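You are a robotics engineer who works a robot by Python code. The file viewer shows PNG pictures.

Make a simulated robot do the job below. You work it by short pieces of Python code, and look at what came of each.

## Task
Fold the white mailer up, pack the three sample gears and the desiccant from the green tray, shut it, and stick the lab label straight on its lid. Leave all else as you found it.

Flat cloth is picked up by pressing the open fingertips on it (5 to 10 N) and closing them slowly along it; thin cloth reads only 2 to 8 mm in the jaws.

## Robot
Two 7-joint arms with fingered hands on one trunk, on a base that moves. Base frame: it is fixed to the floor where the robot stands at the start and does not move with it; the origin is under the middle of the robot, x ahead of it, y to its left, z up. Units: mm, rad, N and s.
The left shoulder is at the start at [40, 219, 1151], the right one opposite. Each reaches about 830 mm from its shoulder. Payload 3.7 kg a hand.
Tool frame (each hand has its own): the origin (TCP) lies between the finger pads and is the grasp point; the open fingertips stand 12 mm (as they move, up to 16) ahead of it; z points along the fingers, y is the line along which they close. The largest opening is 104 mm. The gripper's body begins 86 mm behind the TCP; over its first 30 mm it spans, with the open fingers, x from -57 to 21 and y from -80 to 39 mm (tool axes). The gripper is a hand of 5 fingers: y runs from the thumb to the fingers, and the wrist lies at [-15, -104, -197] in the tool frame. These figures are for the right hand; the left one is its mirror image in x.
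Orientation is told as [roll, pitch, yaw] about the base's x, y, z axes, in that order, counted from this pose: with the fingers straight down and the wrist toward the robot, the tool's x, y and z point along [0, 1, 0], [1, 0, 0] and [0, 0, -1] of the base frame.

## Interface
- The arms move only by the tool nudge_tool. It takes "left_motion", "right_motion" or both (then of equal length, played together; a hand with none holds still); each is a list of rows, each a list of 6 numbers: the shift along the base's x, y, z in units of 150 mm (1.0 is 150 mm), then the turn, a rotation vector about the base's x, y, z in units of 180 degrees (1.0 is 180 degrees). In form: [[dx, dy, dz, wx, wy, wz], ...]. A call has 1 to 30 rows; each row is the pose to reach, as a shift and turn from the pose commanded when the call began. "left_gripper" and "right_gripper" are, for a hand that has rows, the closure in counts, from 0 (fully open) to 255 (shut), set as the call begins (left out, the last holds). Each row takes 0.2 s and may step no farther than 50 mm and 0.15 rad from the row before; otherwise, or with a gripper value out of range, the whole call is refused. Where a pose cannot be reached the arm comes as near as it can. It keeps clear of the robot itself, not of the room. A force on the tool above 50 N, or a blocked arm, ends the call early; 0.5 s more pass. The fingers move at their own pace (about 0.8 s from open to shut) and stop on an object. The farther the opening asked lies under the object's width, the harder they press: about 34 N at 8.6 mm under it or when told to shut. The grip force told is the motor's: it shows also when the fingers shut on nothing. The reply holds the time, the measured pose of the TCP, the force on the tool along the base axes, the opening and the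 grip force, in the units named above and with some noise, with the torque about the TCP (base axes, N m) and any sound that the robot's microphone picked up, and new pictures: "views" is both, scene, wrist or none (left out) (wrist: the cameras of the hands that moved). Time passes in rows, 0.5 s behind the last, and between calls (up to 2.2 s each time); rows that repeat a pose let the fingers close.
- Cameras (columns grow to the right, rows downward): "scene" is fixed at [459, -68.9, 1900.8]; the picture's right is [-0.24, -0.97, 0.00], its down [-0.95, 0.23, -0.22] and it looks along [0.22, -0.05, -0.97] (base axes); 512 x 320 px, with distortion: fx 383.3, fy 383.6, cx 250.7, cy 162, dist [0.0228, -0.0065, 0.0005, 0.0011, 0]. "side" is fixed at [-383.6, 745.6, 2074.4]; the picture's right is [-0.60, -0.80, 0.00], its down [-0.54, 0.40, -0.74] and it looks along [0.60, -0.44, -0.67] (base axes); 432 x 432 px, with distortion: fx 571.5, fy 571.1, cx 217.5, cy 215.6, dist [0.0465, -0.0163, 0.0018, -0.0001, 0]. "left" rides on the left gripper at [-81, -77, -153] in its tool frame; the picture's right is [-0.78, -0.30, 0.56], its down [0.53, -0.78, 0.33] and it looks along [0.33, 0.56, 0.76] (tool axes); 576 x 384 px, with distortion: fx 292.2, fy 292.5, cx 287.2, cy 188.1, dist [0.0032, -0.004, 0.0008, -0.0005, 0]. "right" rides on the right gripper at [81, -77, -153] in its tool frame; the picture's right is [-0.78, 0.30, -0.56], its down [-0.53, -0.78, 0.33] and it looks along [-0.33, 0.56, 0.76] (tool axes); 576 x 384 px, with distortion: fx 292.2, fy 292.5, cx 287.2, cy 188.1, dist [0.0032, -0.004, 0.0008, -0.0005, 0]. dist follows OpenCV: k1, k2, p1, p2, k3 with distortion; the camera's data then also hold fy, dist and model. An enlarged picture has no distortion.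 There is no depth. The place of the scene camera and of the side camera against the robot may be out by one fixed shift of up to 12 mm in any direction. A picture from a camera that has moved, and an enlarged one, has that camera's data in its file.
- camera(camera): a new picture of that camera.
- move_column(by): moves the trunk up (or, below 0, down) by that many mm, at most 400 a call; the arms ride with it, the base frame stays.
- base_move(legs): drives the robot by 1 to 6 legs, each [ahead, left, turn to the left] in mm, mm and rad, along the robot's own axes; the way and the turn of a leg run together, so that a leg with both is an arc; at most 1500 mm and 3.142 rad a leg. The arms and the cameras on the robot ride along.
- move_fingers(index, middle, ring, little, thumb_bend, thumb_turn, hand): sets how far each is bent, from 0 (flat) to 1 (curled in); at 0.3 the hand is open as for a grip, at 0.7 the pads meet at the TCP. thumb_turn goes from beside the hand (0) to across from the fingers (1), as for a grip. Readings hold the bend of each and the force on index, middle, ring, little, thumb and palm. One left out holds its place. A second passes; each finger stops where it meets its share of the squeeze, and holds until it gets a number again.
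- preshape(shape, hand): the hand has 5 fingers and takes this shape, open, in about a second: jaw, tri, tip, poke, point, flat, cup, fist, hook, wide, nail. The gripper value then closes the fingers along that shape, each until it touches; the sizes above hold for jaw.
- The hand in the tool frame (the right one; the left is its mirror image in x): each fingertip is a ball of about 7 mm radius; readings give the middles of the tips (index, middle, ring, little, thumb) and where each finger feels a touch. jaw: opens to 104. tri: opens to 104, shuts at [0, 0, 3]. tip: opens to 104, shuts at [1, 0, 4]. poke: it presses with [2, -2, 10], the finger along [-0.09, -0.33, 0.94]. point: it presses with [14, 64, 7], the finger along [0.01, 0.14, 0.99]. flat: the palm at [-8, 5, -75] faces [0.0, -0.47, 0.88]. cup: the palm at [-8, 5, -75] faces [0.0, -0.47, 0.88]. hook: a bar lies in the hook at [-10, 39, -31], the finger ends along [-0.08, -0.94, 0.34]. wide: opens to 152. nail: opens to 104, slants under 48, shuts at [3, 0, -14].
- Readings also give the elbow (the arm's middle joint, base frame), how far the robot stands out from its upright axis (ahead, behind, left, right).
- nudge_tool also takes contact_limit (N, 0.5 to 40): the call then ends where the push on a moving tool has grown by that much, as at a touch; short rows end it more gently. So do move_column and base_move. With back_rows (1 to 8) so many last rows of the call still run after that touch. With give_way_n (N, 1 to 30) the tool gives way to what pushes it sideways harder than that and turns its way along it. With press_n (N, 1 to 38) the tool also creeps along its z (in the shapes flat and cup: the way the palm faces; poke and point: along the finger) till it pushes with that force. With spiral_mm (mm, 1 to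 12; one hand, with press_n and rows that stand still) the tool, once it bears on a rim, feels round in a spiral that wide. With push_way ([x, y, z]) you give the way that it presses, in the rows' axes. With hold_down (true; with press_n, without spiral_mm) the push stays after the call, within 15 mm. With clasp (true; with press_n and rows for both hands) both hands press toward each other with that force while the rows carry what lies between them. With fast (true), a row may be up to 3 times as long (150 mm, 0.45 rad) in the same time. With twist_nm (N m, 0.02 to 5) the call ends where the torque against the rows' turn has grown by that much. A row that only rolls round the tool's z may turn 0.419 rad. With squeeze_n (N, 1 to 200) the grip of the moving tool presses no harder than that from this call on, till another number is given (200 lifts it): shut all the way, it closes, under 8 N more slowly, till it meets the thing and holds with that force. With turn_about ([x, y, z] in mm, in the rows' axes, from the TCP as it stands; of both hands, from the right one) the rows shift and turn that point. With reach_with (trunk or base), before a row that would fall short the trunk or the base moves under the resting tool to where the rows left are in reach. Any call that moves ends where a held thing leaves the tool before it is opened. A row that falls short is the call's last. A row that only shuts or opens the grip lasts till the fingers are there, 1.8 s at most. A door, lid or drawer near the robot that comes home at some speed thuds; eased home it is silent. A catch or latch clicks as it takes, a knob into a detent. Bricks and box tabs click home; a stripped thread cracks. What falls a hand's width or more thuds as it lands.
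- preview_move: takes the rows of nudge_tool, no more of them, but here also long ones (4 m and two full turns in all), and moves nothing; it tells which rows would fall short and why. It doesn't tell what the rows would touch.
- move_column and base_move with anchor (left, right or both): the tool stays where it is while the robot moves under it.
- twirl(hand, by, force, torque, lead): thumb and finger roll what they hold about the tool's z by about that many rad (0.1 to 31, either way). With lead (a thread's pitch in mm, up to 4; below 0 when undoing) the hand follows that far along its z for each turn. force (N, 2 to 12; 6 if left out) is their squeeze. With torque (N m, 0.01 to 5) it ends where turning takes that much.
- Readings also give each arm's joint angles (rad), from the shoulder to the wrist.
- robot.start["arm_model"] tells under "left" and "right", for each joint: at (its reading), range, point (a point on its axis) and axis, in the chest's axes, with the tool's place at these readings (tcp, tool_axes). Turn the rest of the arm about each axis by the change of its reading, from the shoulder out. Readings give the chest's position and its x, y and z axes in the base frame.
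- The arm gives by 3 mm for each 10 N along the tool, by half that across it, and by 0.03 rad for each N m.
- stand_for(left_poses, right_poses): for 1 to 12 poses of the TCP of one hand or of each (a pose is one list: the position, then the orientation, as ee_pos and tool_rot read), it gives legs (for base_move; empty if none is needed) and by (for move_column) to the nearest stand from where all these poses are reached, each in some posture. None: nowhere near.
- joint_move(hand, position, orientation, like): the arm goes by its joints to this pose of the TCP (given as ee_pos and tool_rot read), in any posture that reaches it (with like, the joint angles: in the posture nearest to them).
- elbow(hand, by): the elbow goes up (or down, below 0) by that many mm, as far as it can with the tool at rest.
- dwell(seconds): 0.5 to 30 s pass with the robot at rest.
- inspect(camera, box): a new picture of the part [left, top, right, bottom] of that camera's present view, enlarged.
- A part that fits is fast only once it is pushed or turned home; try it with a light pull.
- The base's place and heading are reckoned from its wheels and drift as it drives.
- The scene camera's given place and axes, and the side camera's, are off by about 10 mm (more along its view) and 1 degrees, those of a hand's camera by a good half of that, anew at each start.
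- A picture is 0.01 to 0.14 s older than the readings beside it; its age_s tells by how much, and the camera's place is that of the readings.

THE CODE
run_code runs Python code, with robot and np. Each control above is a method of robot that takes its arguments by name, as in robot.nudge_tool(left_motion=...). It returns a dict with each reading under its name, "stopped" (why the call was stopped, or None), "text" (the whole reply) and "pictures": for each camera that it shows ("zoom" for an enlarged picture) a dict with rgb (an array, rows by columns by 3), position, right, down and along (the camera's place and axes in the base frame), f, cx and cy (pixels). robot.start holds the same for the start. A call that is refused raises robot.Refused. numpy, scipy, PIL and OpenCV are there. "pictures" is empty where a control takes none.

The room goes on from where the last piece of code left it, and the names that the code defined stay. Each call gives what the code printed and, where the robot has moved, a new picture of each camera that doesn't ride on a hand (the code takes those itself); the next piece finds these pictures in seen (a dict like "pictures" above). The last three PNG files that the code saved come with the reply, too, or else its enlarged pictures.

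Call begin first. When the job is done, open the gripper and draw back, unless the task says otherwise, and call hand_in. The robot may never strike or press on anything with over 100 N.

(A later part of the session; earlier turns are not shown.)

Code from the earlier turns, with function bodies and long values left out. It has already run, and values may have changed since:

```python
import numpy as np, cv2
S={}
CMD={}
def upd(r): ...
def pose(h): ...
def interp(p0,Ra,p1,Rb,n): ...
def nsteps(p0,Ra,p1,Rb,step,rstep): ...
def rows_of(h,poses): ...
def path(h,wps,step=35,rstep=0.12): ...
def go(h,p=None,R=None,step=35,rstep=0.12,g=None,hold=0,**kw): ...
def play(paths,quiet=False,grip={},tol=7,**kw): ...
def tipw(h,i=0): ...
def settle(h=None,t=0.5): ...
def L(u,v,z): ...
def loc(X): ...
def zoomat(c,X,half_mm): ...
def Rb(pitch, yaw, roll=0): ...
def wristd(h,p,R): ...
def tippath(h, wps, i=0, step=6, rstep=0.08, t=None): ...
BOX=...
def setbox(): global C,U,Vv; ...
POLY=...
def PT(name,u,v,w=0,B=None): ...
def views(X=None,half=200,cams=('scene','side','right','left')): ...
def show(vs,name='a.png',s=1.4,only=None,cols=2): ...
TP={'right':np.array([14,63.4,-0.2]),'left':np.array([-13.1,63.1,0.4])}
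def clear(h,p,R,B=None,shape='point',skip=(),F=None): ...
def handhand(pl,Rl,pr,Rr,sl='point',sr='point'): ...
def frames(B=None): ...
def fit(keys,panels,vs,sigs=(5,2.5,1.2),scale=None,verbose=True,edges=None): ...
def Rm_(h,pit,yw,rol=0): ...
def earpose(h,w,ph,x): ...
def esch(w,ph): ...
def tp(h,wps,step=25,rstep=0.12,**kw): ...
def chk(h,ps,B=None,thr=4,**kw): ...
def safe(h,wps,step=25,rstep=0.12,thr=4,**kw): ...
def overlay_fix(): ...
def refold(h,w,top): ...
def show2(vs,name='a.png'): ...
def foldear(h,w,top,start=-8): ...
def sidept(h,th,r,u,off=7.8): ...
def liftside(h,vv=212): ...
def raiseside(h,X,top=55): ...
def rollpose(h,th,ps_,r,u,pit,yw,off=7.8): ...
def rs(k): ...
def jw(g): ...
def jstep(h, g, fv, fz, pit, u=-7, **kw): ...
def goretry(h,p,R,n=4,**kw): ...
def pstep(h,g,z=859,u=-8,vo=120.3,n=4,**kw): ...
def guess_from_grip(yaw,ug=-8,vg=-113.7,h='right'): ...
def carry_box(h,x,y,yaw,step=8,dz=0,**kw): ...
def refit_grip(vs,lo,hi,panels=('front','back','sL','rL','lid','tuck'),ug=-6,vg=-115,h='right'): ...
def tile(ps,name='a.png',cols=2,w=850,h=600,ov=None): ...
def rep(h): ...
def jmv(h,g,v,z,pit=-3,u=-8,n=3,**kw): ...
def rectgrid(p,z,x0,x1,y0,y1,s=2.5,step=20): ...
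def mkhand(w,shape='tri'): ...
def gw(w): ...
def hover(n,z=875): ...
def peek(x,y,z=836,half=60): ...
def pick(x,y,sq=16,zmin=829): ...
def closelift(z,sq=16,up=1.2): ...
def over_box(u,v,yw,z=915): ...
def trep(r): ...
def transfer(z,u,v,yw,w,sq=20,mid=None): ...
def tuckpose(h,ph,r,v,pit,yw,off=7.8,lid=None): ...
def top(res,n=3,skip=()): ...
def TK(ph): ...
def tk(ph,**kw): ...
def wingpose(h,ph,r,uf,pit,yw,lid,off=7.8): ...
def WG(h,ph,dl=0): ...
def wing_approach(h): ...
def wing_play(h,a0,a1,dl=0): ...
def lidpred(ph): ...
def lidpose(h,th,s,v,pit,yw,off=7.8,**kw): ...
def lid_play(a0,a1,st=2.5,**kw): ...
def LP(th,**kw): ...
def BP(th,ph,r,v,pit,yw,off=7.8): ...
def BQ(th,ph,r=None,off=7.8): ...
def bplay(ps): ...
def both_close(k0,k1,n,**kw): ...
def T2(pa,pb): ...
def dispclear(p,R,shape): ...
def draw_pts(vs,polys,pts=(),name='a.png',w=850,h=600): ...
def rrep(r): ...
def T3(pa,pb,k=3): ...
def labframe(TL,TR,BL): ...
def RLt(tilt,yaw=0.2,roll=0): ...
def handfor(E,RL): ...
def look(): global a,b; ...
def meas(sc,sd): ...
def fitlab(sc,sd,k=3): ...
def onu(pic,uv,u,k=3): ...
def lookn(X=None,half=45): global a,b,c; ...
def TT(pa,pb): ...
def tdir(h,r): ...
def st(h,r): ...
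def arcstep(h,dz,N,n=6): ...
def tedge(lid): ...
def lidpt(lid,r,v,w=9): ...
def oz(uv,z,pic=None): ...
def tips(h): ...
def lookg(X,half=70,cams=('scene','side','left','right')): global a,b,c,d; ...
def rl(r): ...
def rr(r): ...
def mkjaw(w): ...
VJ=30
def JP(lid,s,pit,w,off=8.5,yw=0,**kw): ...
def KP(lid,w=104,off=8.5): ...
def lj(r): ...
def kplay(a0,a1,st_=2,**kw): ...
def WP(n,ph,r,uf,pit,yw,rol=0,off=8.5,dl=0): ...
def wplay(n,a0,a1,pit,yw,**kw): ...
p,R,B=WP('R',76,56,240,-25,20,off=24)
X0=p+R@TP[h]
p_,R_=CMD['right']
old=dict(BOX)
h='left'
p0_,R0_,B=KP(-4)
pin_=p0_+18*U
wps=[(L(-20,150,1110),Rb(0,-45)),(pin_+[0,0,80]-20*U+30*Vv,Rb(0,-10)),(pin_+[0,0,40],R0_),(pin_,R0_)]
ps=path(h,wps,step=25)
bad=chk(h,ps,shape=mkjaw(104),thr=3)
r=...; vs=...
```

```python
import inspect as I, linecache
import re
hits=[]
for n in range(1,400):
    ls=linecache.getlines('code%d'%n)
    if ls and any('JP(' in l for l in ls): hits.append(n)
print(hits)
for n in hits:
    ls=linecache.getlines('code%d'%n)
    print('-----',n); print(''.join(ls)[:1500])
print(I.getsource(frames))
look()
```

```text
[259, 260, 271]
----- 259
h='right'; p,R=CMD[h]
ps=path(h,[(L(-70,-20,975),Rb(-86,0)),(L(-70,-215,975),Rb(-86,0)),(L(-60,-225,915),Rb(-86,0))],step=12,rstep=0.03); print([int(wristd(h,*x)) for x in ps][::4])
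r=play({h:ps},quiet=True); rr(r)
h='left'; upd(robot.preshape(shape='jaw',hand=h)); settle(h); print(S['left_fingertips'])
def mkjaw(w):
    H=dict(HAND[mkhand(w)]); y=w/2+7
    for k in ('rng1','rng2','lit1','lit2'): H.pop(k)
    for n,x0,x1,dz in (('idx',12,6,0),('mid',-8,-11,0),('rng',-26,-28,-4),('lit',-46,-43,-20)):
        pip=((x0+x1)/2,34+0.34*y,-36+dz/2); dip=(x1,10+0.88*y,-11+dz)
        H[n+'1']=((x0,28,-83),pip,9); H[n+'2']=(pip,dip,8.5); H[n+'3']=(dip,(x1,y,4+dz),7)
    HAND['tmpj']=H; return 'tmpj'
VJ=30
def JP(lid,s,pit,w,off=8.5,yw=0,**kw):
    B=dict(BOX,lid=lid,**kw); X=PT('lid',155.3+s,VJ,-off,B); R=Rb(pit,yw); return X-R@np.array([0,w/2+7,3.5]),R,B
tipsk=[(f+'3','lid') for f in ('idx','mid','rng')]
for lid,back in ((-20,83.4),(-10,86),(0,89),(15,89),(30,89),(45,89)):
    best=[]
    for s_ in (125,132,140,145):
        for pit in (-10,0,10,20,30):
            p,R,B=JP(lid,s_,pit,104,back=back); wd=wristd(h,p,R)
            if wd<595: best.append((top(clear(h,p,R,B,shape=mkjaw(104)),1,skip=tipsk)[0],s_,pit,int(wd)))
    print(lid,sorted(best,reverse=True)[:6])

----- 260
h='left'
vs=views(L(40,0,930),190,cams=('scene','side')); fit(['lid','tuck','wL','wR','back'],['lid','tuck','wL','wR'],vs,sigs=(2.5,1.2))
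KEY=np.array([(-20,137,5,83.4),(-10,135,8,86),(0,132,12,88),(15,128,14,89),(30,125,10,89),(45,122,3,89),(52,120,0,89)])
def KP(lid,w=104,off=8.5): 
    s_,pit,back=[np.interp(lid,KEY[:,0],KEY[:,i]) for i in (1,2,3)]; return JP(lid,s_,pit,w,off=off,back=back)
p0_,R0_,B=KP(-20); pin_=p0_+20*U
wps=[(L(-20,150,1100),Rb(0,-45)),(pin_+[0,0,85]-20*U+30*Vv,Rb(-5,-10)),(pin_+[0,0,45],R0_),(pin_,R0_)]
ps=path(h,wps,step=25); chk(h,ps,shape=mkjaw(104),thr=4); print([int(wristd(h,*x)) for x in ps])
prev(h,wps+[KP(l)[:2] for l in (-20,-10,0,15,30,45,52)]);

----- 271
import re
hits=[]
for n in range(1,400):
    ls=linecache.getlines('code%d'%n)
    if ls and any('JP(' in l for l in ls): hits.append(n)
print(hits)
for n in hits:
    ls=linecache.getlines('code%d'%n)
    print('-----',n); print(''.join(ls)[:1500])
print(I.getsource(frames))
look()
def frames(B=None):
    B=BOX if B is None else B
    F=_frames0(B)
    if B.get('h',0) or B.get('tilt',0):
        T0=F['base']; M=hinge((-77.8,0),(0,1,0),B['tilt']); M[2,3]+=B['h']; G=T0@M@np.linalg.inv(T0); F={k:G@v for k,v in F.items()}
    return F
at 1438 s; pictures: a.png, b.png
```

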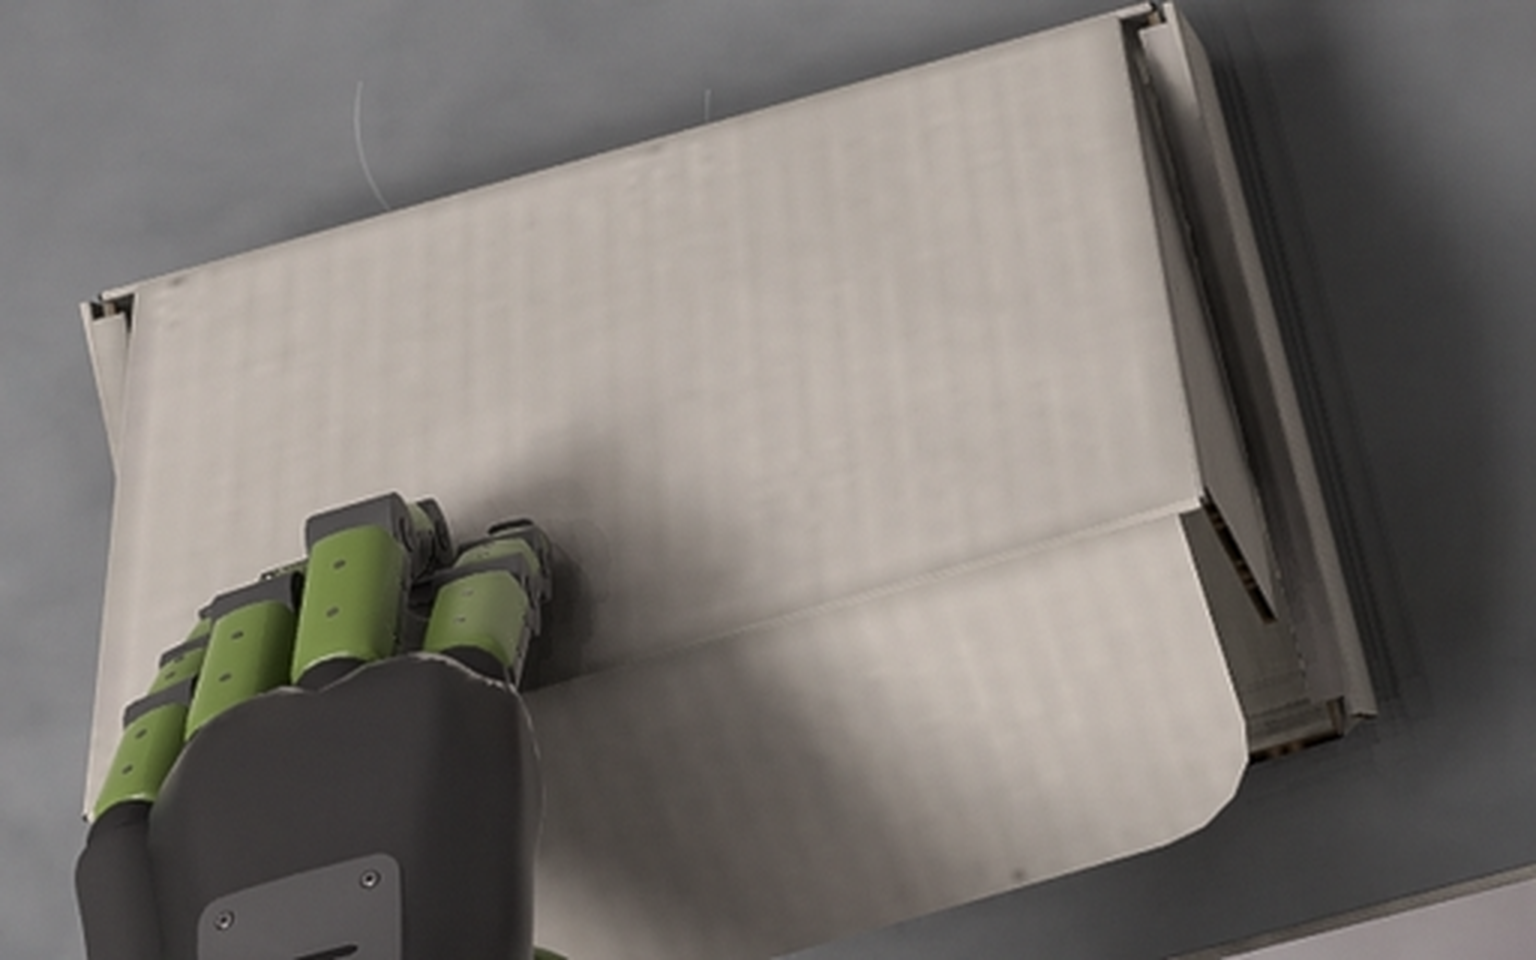

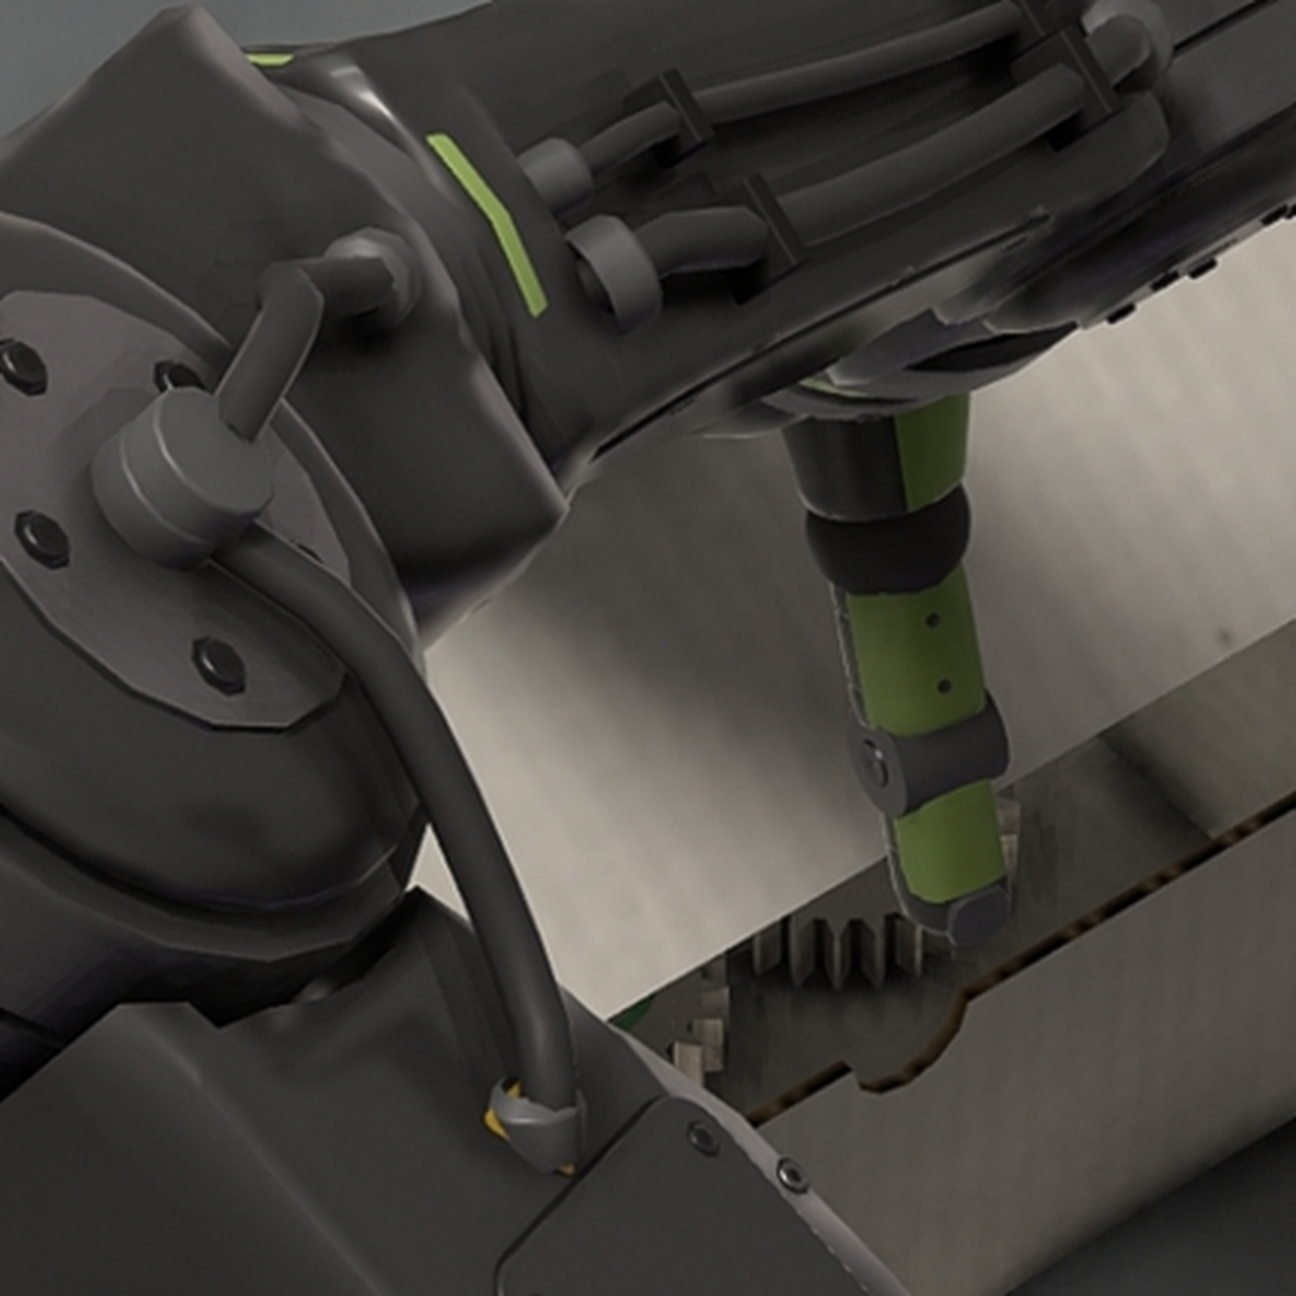

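```python
h='left'
def FT(lid,tuck,s,r,**kw):
    B=dict(BOX,lid=lid,tuck=tuck,**kw); A=PT('lid',155.3+s,VJ,-8.5,B); T=PT('tuck',304+r,VJ,-8.5,B); d=A-T
    pit=-np.degrees(np.arctan2(d[2],d@U)); w=np.linalg.norm(d)-14.5
    return pit,w
sk=[(f+'3','lid') for f in ('idx','mid','rng')]+[('th3','tuck')]
for lid,tk_,s_,r_ in [(52,75,120,48),(52,85,120,48),(52,95,120,48),(52,105,120,48),(58,105,118,47),(64,104,116,46),(69,103,115,45)]:
    pit,w=FT(lid,tk_,s_,r_,back=87); p,R,B=JP(lid,s_,pit,w,back=87,tuck=tk_)
    res=clear(h,p,R,B,shape=mkjaw(w))
    print(lid,tk_,round(pit,1),round(w,1),int(wristd(h,p,R)),top(res,4,skip=sk),[round(res[k],1) for k in sk], 'edge',loc(PT('tuck',max(q[0] for q in POLY['tuck']),0,0,B)).round(1))
print(POLY['tuck']); print(loc(CMD[h][0]),loc(KP(52)[0]),S['left_fingertips'],S['left_finger forces'])
```

```text
52 75 -5.9 57.7 407 [(13, 'mid2', 'lid'), (13, 'idx2', 'lid'), (14, 'lit3', 'lid'), (16, 'rng2', 'lid')] [np.float64(0.4), np.float64(0.4), np.float64(3.1), np.float64(0.5)] edge [-90.9  -0.  955.1]
52 85 -12.3 54.8 389 [(12, 'lit3', 'lid'), (13, 'mid2', 'lid'), (13, 'idx2', 'lid'), (15, 'rng2', 'lid')] [np.float64(0.5), np.float64(0.5), np.float64(2.8), np.float64(0.4)] edge [-82.9  -0.  945.2]
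52 95 -19.0 51.4 373 [(11, 'lit3', 'lid'), (12, 'mid2', 'lid'), (12, 'idx2', 'lid'), (14, 'rng2', 'lid')] [np.float64(0.5), np.float64(0.5), np.float64(2.5), np.float64(0.4)] edge [-73.3  -0.  936.9]
52 105 -25.8 47.6 362 [(8, 'lit3', 'lid'), (11, 'mid2', 'lid'), (11, 'idx2', 'lid'), (12, 'lit3', 'tuck')] [np.float64(0.6), np.float64(0.6), np.float64(2.1), np.float64(0.3)] edge [-62.4   0.  930.3]
58 105 -29.5 47.6 351 [(9, 'lit3', 'lid'), (11, 'mid2', 'lid'), (11, 'idx2', 'lid'), (13, 'rng2', 'lid')] [np.float64(0.5), np.float64(0.5), np.float64(2.3), np.float64(0.3)] edge [-64.9  -0.  915.1]
64 104 -32.6 48.2 345 [(10, 'lit3', 'lid'), (12, 'mid2', 'lid'), (12, 'idx2', 'lid'), (14, 'rng2', 'lid')] [np.float64(0.5), np.float64(0.5), np.float64(2.4), np.float64(0.3)] edge [-67.1  -0.  900. ]
69 103 -35.6 48.4 343 [(11, 'lit3', 'lid'), (12, 'th3', 'front'), (12, 'idx2', 'lid'), (12, 'mid2', 'lid')] [np.float64(0.5), np.float64(0.5), np.float64(2.5), np.float64(0.3)] edge [-67.9  -0.  887.2]
[(304.7, -102.6), (355, -102.6), (370, -96), (377, -82), (377, 82), (370, 96), (355, 102.6), (304.7, 102.6)]
[-62.52  30.   988.36] [-62.52  30.   988.36] [[-5.7, 59.2, 2.4], [10.2, 58.8, 3.4], [27.6, 59.2, 0.8], [43.3, 56.1, -17.7], [-0.2, -59.9, 2.5]] [0.0, 1.3, 0.1, 0.0, 0.0, 0.0]
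at 1438 s; pictures: none, as the robot has not moved
```

```python
h='left'
def jstep(lid,s_,pit,w,n=3,back=87,off=8.5,**kw):
    p,R,B=JP(lid,s_,pit,w,back=back,off=off)
    k=max(n,nsteps(*CMD[h],p,R,4,0.03))
    ps=interp(*CMD[h],p,R,k)
    r=play({h:ps+[ps[-1]]*2},grip={h:gw(w)},quiet=True,tol=10,**kw); lj(r); return r
for w,pit in ((96,-1),(88,-2),(80,-3),(72,-4),(65,-5)):
    jstep(52,120,pit,w,n=1)
vs=views(L(-20,0,940),130,cams=('scene','left')); fit(['lid','tuck'],['lid','tuck','wR'],vs,sigs=(2.5,1.2)); tile([show(v) if False else v['rgb'] for v in vs]) if False else None
```

```text
None F [ 0.5 -0.   1. ] [0.2, 0.7, 0.1, 0.0, 0.1, 0.1] w 96.0 idx [ -1.1  25.4 984. ] th [-113.6   30.6  983.3] | right 7.8 
None F [1.3 0.3 0.7] [1.0, 0.1, 0.1, 0.0, 0.0, 0.0] w 91.5 idx [ -0.9  25.  981.9] th [-97.8  30.7 979.3] | right 8.0 
None F [1.1 0.2 0.7] [0.7, 0.3, 0.0, 0.0, 0.0, 0.0] w 80.3 idx [ -2.   24.2 982.3] th [-95.1  29.7 979.1] | right 7.9 
None F [0.8 0.1 0.5] [0.2, 0.3, 0.1, 0.1, 0.0, 0.0] w 72.0 idx [ -1.8  24.8 982.8] th [-88.7  30.5 978.8] | right 7.6 
None F [ 0.9 -0.2  0.5] [0.7, 0.3, 0.0, 0.1, 0.0, 0.1] w 65.1 idx [ -2.   24.8 984.9] th [-81.2  30.8 978.7] | right 7.7 
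{'lid': 52.6, 'tuck': 71.2} score 606
at 1444 s; pictures: scene, side, 1897_zoom.png
```

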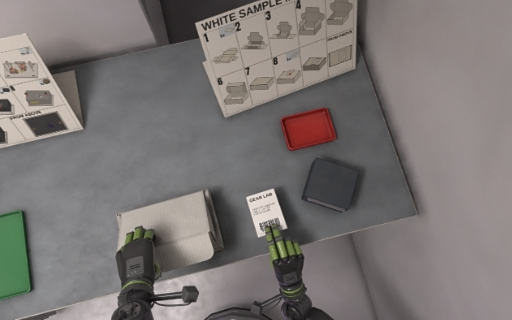

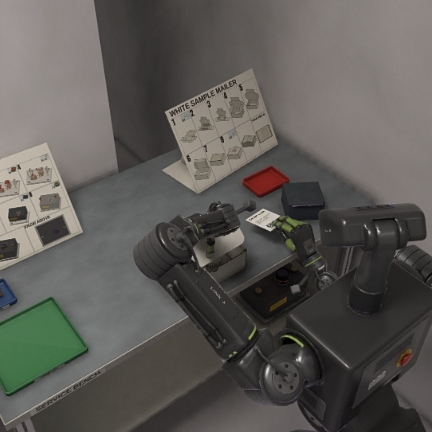

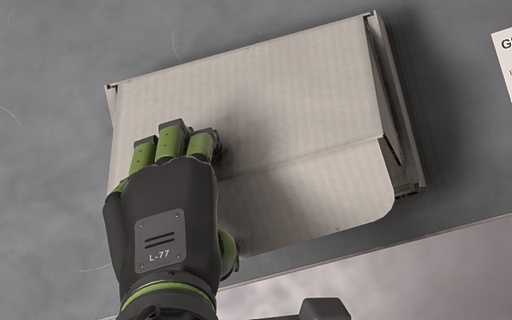

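```python
for tk_ in (73,84,95,105):
    pit,w=FT(52,tk_,120,48,back=87); print(tk_,round(pit,1),round(w,1)); jstep(52,120,pit,w,n=4)
BOX.update(tuck=103)
vs=views(L(-20,0,940),130,cams=('scene','side','left')); fit(['lid','tuck'],['lid','tuck','wR'],vs,sigs=(4,2.5,1.2)); show(vs)
```

```text
73 -4.6 58.2
None F [0.5 0.1 0.7] [0.2, 0.3, 0.1, 0.0, 0.0, 0.0] w 58.8 idx [ -1.9  23.  983.9] th [-74.8  28.9 979.1] | right 7.5 
84 -11.7 55.1
None F [-0.2  0.6  0.8] [0.2, 0.0, 0.2, 0.0, 0.6, 0.1] w 44.6 idx [ -9.1  25.4 984. ] th [-67.1  30.8 973.2] | right 7.5 
95 -19.0 51.4
None F [-1.4 -0.1  1.2] [0.1, 0.0, 0.1, 0.0, 1.7, 0.0] w 51.8 idx [ -3.5  26.  982.8] th [-65.9  31.5 962.9] | right 7.6 
105 -25.8 47.6
None F [-2.2  0.3  2. ] [0.0, 0.0, 0.1, 0.0, 2.8, 0.0] w 49.3 idx [ -3.1  25.5 984.7] th [-61.6  31.5 957.9] | right 7.9 
{'lid': 58.0, 'tuck': 96.2} score 785
at 1450 s; pictures: scene, side, a.png
```

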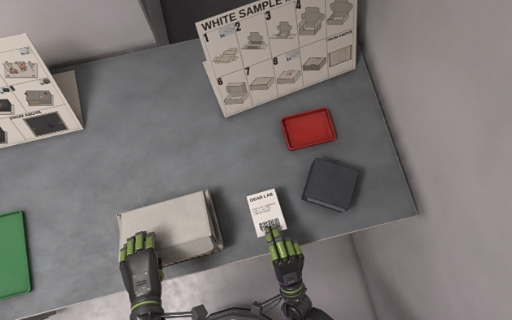

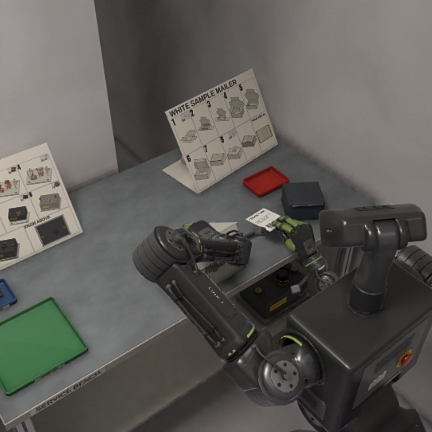

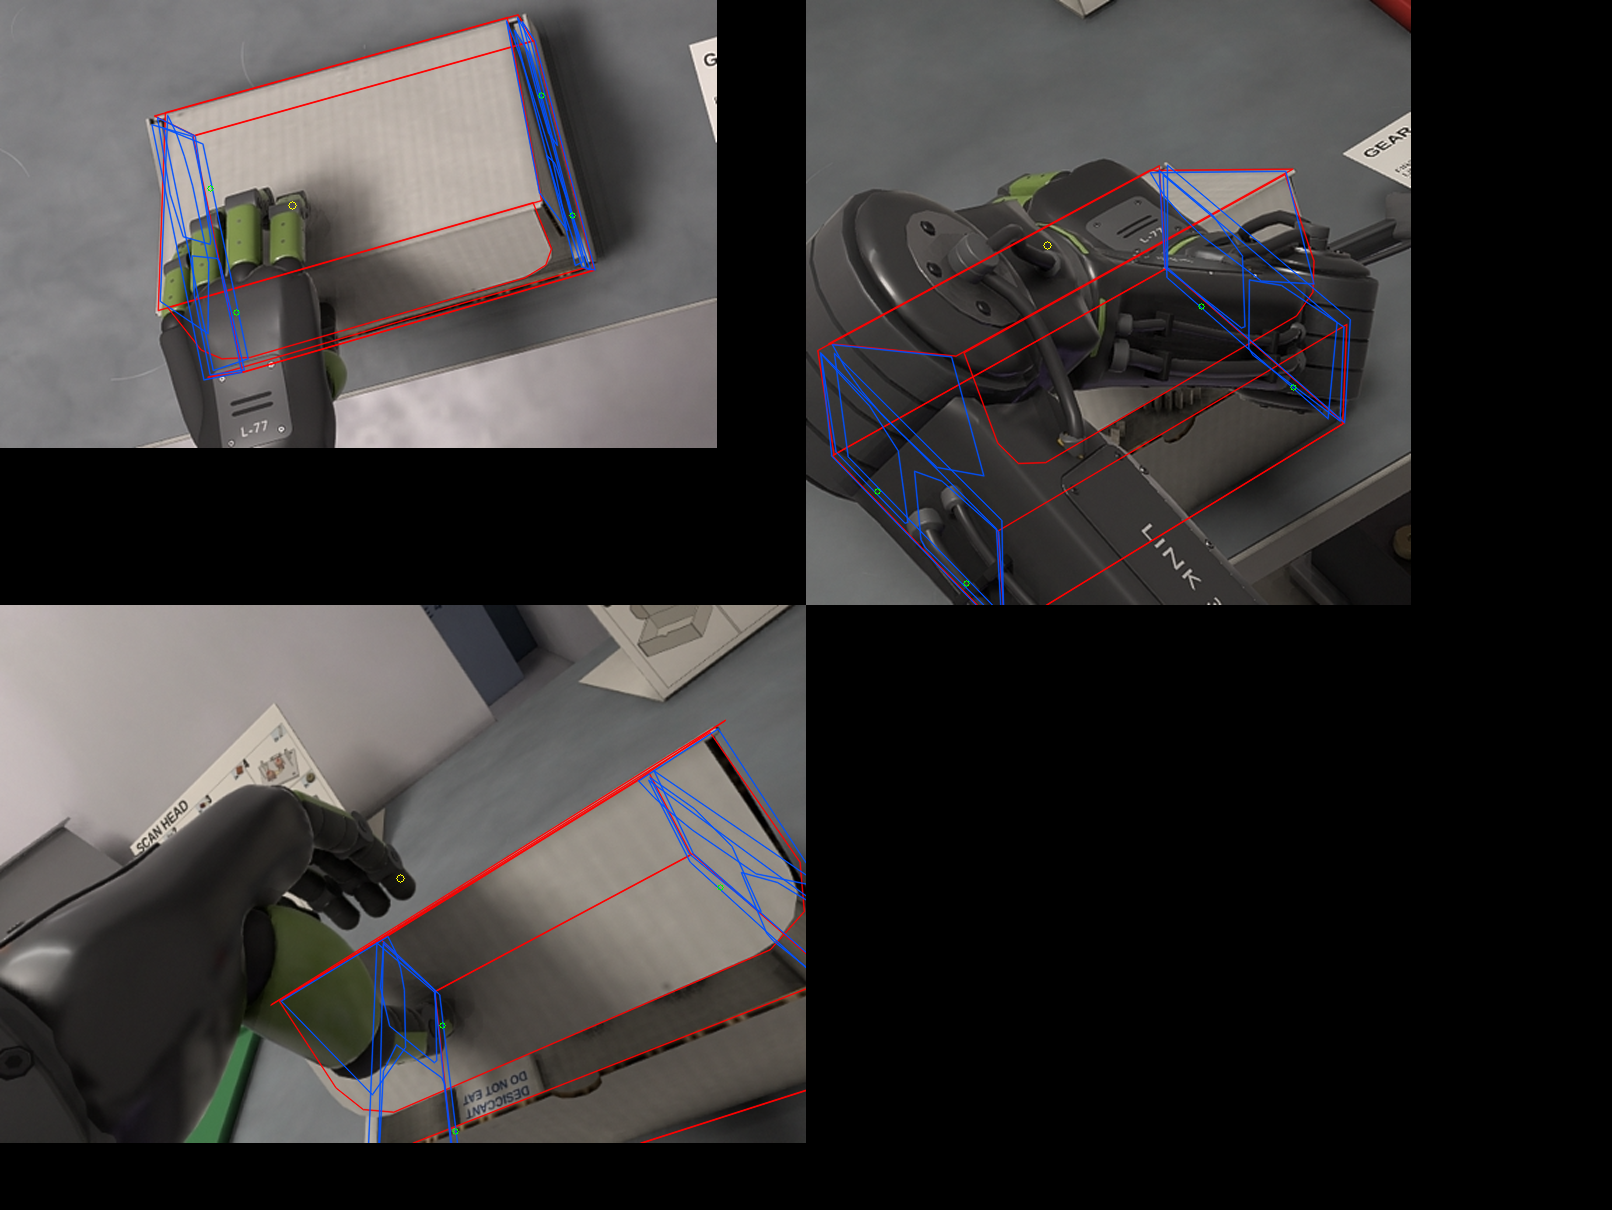

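```python
from scipy.optimize import brentq
Fq=frames(); th=tipw('left',4); q=np.linalg.inv(Fq['tuck'])@np.r_[th,1]; print('thumb in tuck',q[:3]-[304,0,0]); q2=np.linalg.inv(Fq['lid'])@np.r_[tipw('left',0),1]; print('idx in lid',q2[:3]-[155.3,0,0])
r_th=q[0]-304; o_th=-q[2]
tl=np.array(S['left_fingertips'][4]); il=np.array(S['left_fingertips'][0])
def TQ(lid,tuck,fo=9.0,**kw):
    B=dict(BOX,lid=lid,tuck=tuck,**kw); T=PT('tuck',304+r_th,q[1],-o_th,B); Li=np.linalg.inv(frames(B)['lid'])
    def f(pit):
        R=Rb(pit,0); p=T-R@tl; return -(Li@np.r_[p+R@il,1])[2]-fo
    pit=brentq(f,-60,10); R=Rb(pit,0); return T-R@tl,R,B,pit
for lid,tk_,fo in [(58,96.2,-q2[2]),(59,100,16),(61,102,12),(64,103,9),(67,103,8.5),(70,102,8.5)]:
    p,R,B,pit=TQ(lid,tk_,fo); res=clear(h,p,R,B,shape=mkjaw(48))
    print(lid,tk_,round(pit,1),loc(p).round(1),top(res,3,skip=sk),'edge',loc(PT('tuck',377,0,0,B)).round(1))
```

```text
thumb in tuck [36.35 31.45 -7.47]
idx in lid [120.59  25.49 -19.17]
58 96.2 -25.4 [-33.5  31.6 974.8] [(19, 'th2', 'tuck'), (20, 'lit3', 'lid'), (22, 'mid2', 'lid')] edge [-73.4   0.  922.4]
59 100 -21.3 [-31.4  31.6 968.7] [(17, 'th2', 'tuck'), (19, 'lit3', 'lid'), (20, 'mid2', 'lid')] edge [-69.5  -0.  917.4]
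61 102 -17.5 [-31.3  31.6 960.9] [(15, 'th2', 'tuck'), (17, 'lit3', 'lid'), (17, 'mid2', 'lid')] edge [-67.7   0.  911.1]
64 103 -16.5 [-32.9  31.6 952.4] [(14, 'th2', 'tuck'), (14, 'mid2', 'lid'), (14, 'idx2', 'lid')] edge [-66.9   0.  902.9]
67 103 -18.9 [-35.4  31.6 946. ] [(14, 'mid2', 'lid'), (14, 'idx2', 'lid'), (14, 'th2', 'tuck')] edge [-66.9   0.  895. ]
70 102 -21.9 [-38.3  31.6 939.9] [(14, 'mid2', 'lid'), (14, 'idx2', 'lid'), (14, 'th2', 'tuck')] edge [-67.8   0.  887.4]
at 1450 s; pictures: none, as the robot has not moved
```

```python
qq=[TQ(*k)[:2] for k in [(59,99.5,17),(60.5,101.5,13.5),(62,102.5,11),(64,103,9)]]
ps=path(h,qq,step=2.5,rstep=0.025); r=play({h:ps},quiet=True,tol=10); lj(r)
BOX.update(lid=64,tuck=102)
vs=views(L(-20,0,920),130,cams=('scene','side','left')); fit(['lid','tuck'],['lid','tuck','wR'],[vs[0],vs[2]],sigs=(4,2.5,1.2)); show(vs)
```

```text
None F [-3.1 -0.6  1. ] [0.2, 0.3, 0.0, 0.0, 3.2, 0.0] w 48.2 idx [ -1.9  26.6 959.4] th [-63.6  32.7 942.6] | right 8.0 
{'lid': 64.5, 'tuck': 101.4} score 521
at 1453 s; pictures: scene, side, a.png
```

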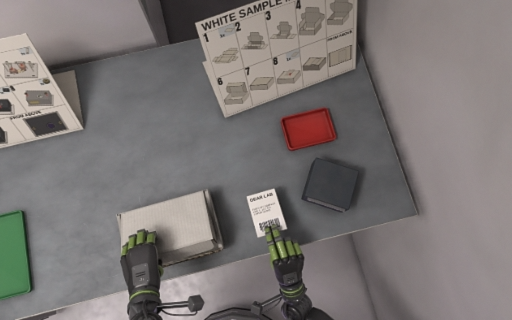

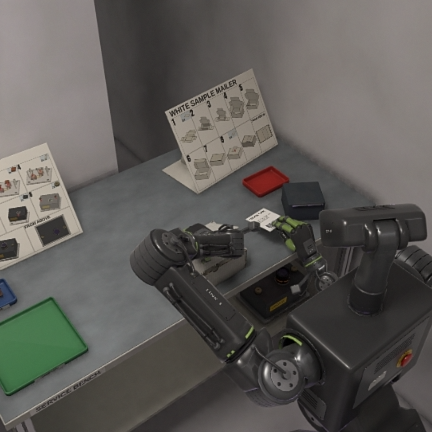

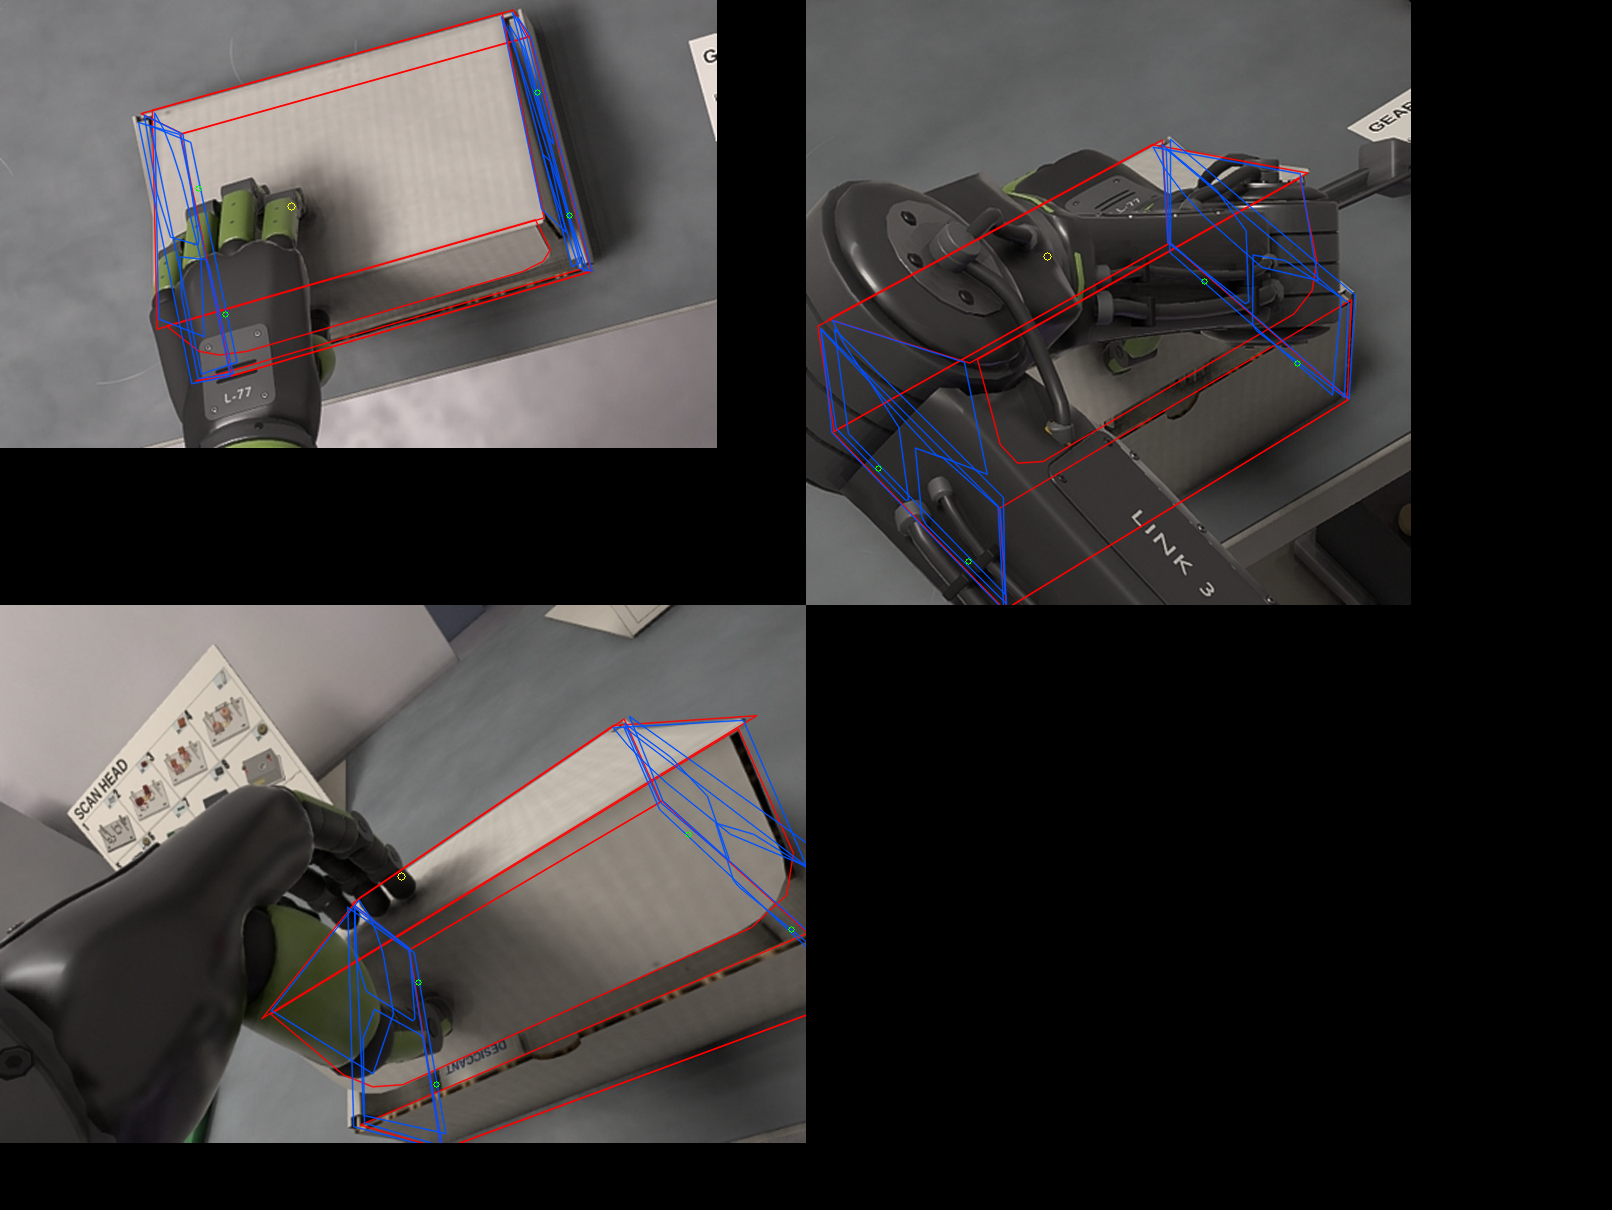

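```python
qq=[TQ(*k)[:2] for k in [(67,103,8.5),(70,102,8.2),(73,100,8.0)]]
for k in [(73,100,8.0)]:
    p,R,B,pit=TQ(*k); print(pit,top(clear(h,p,R,B,shape=mkjaw(48)),3,skip=sk))
ps=path(h,qq,step=2.0,rstep=0.02); r=play({h:ps},quiet=True,tol=10,contact_limit=5); lj(r)
BOX.update(lid=73,tuck=99)
vs=views(L(-20,0,920),130,cams=('scene','side','left')); fit(['lid','tuck'],['lid','tuck','wR'],[vs[0],vs[2]],sigs=(2.5,1.2)); tile(vs)
```

```text
-24.237975869080593 [(13, 'mid2', 'lid'), (13, 'idx2', 'lid'), (14, 'th3', 'front')]
None F [-0.9 -0.5  0.7] [1.0, 1.8, 0.0, 0.0, 2.9, 0.0] w 48.2 idx [-10.3  27.7 942.5] th [-69.8  34.2 916.8] | right 8.0 
{'lid': 74.3, 'tuck': 102.7} score 519
at 1456 s; pictures: scene, side, a.png
```

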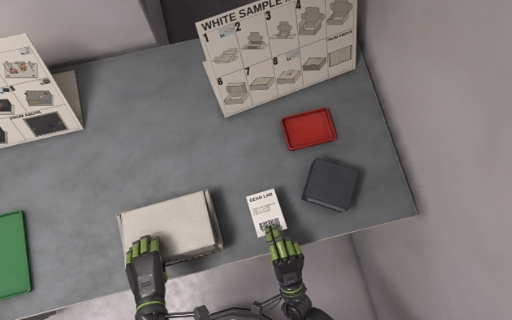

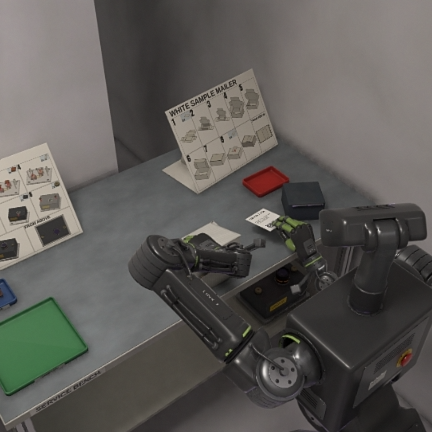

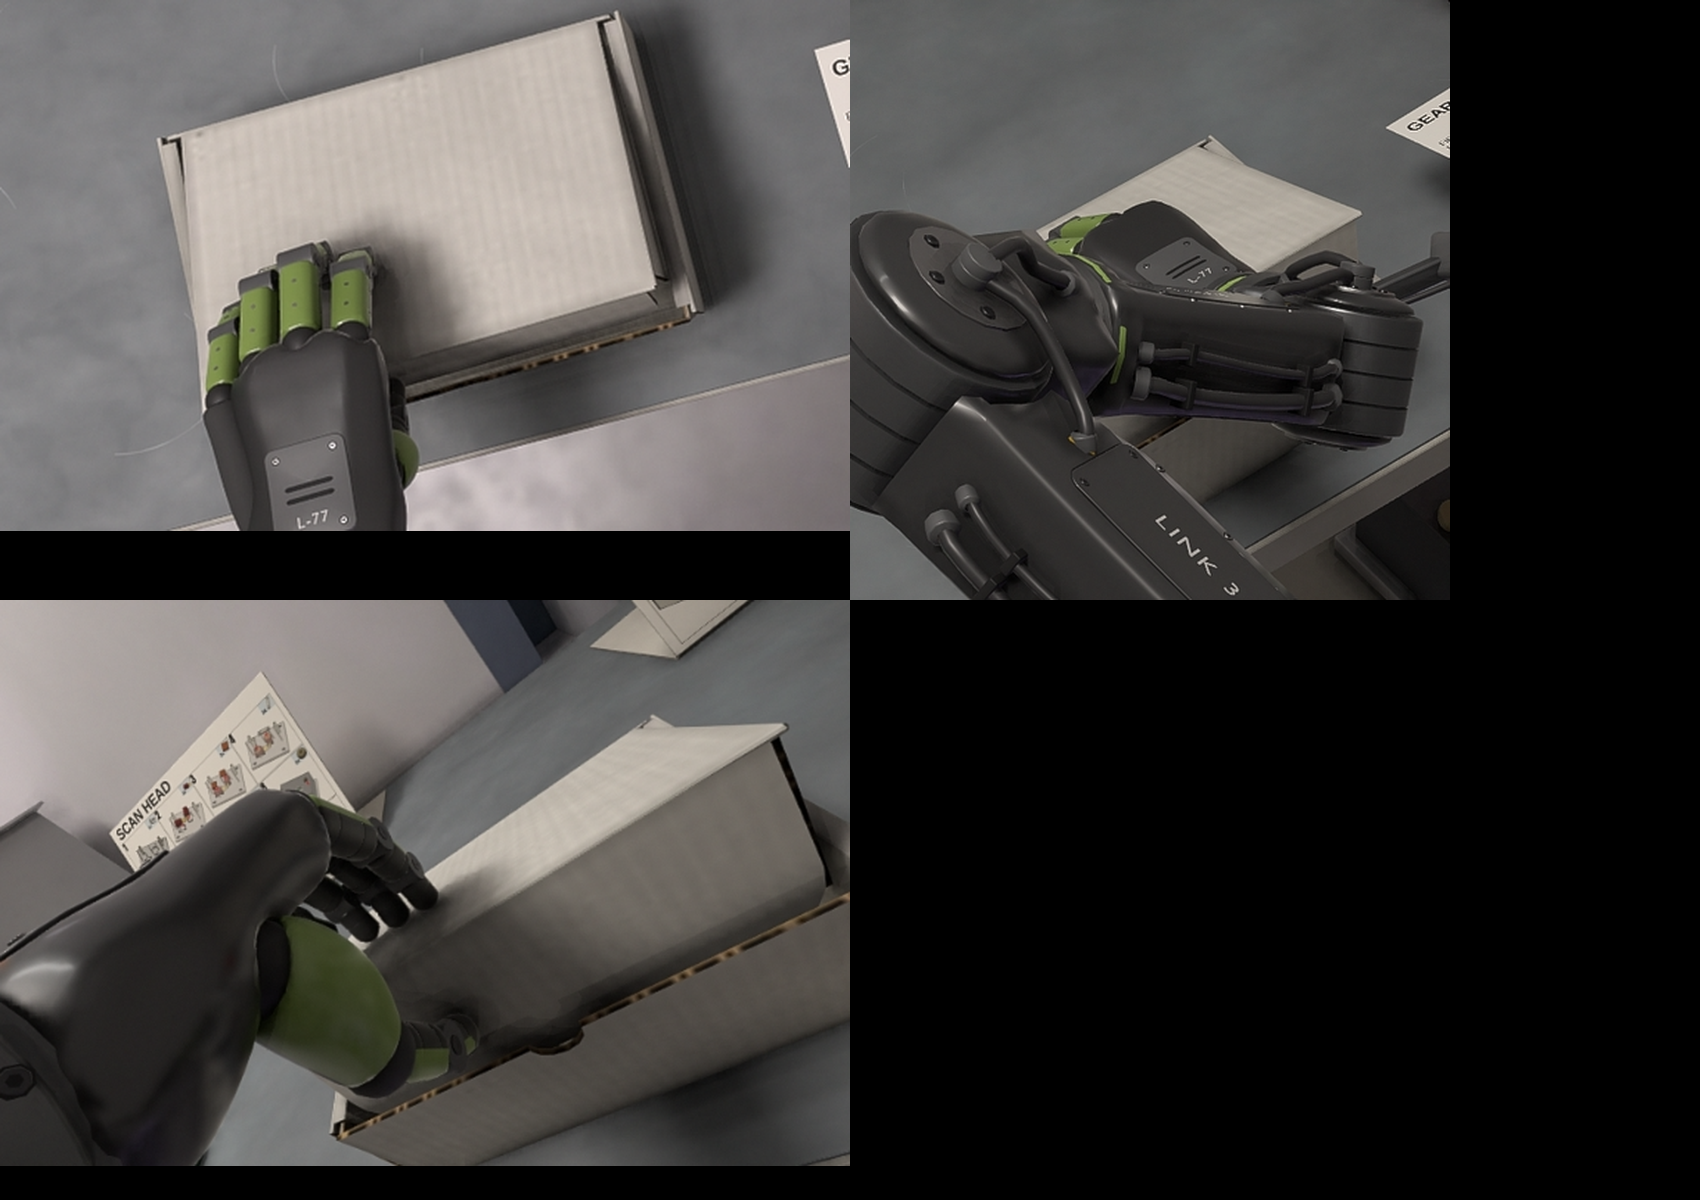

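```python
print(S['left_bend'])
tb=S['left_bend']
r=upd(robot.move_fingers(thumb_bend=0.44,hand='left')); lj(r); print(S['left_bend'],S['left_fingertips'])
r=upd(robot.move_fingers(thumb_bend=0.30,hand='left')); lj(r); print(S['left_bend'],S['left_fingertips'])
vs=views(L(-20,0,920),130,cams=('scene','side','left')); tile(vs)
```

```text
[0.52, 0.51, 0.52, 0.52, 0.51, 1.0]
None F [-0.4 -0.1  0.6] [0.2, 0.0, 0.1, 0.0, 0.0, 0.1] w 59.3 idx [-11.   28.8 942. ] th [-79.2  34.9 913.4] | right 8.0 
[0.52, 0.51, 0.52, 0.52, 0.45, 1.0] [[-4.4, 30.9, 3.9], [12.2, 32.1, 4.0], [27.9, 31.3, -0.1], [42.9, 33.5, -12.0], [1.5, -43.1, 2.5]]
None F [-0.  -0.1  0.6] [0.2, 0.0, 0.1, 0.0, 0.0, 0.0] w 75.3 idx [-10.8  29.1 941.9] th [-93.5  38.4 907.6] | right 8.0 
[0.52, 0.51, 0.52, 0.52, 0.34, 1.0] [[-4.4, 30.9, 3.9], [12.2, 32.1, 4.0], [27.9, 31.3, -0.1], [42.9, 33.5, -12.0], [4.8, -58.7, 1.8]]
at 1458 s; pictures: scene, side, a.png
```

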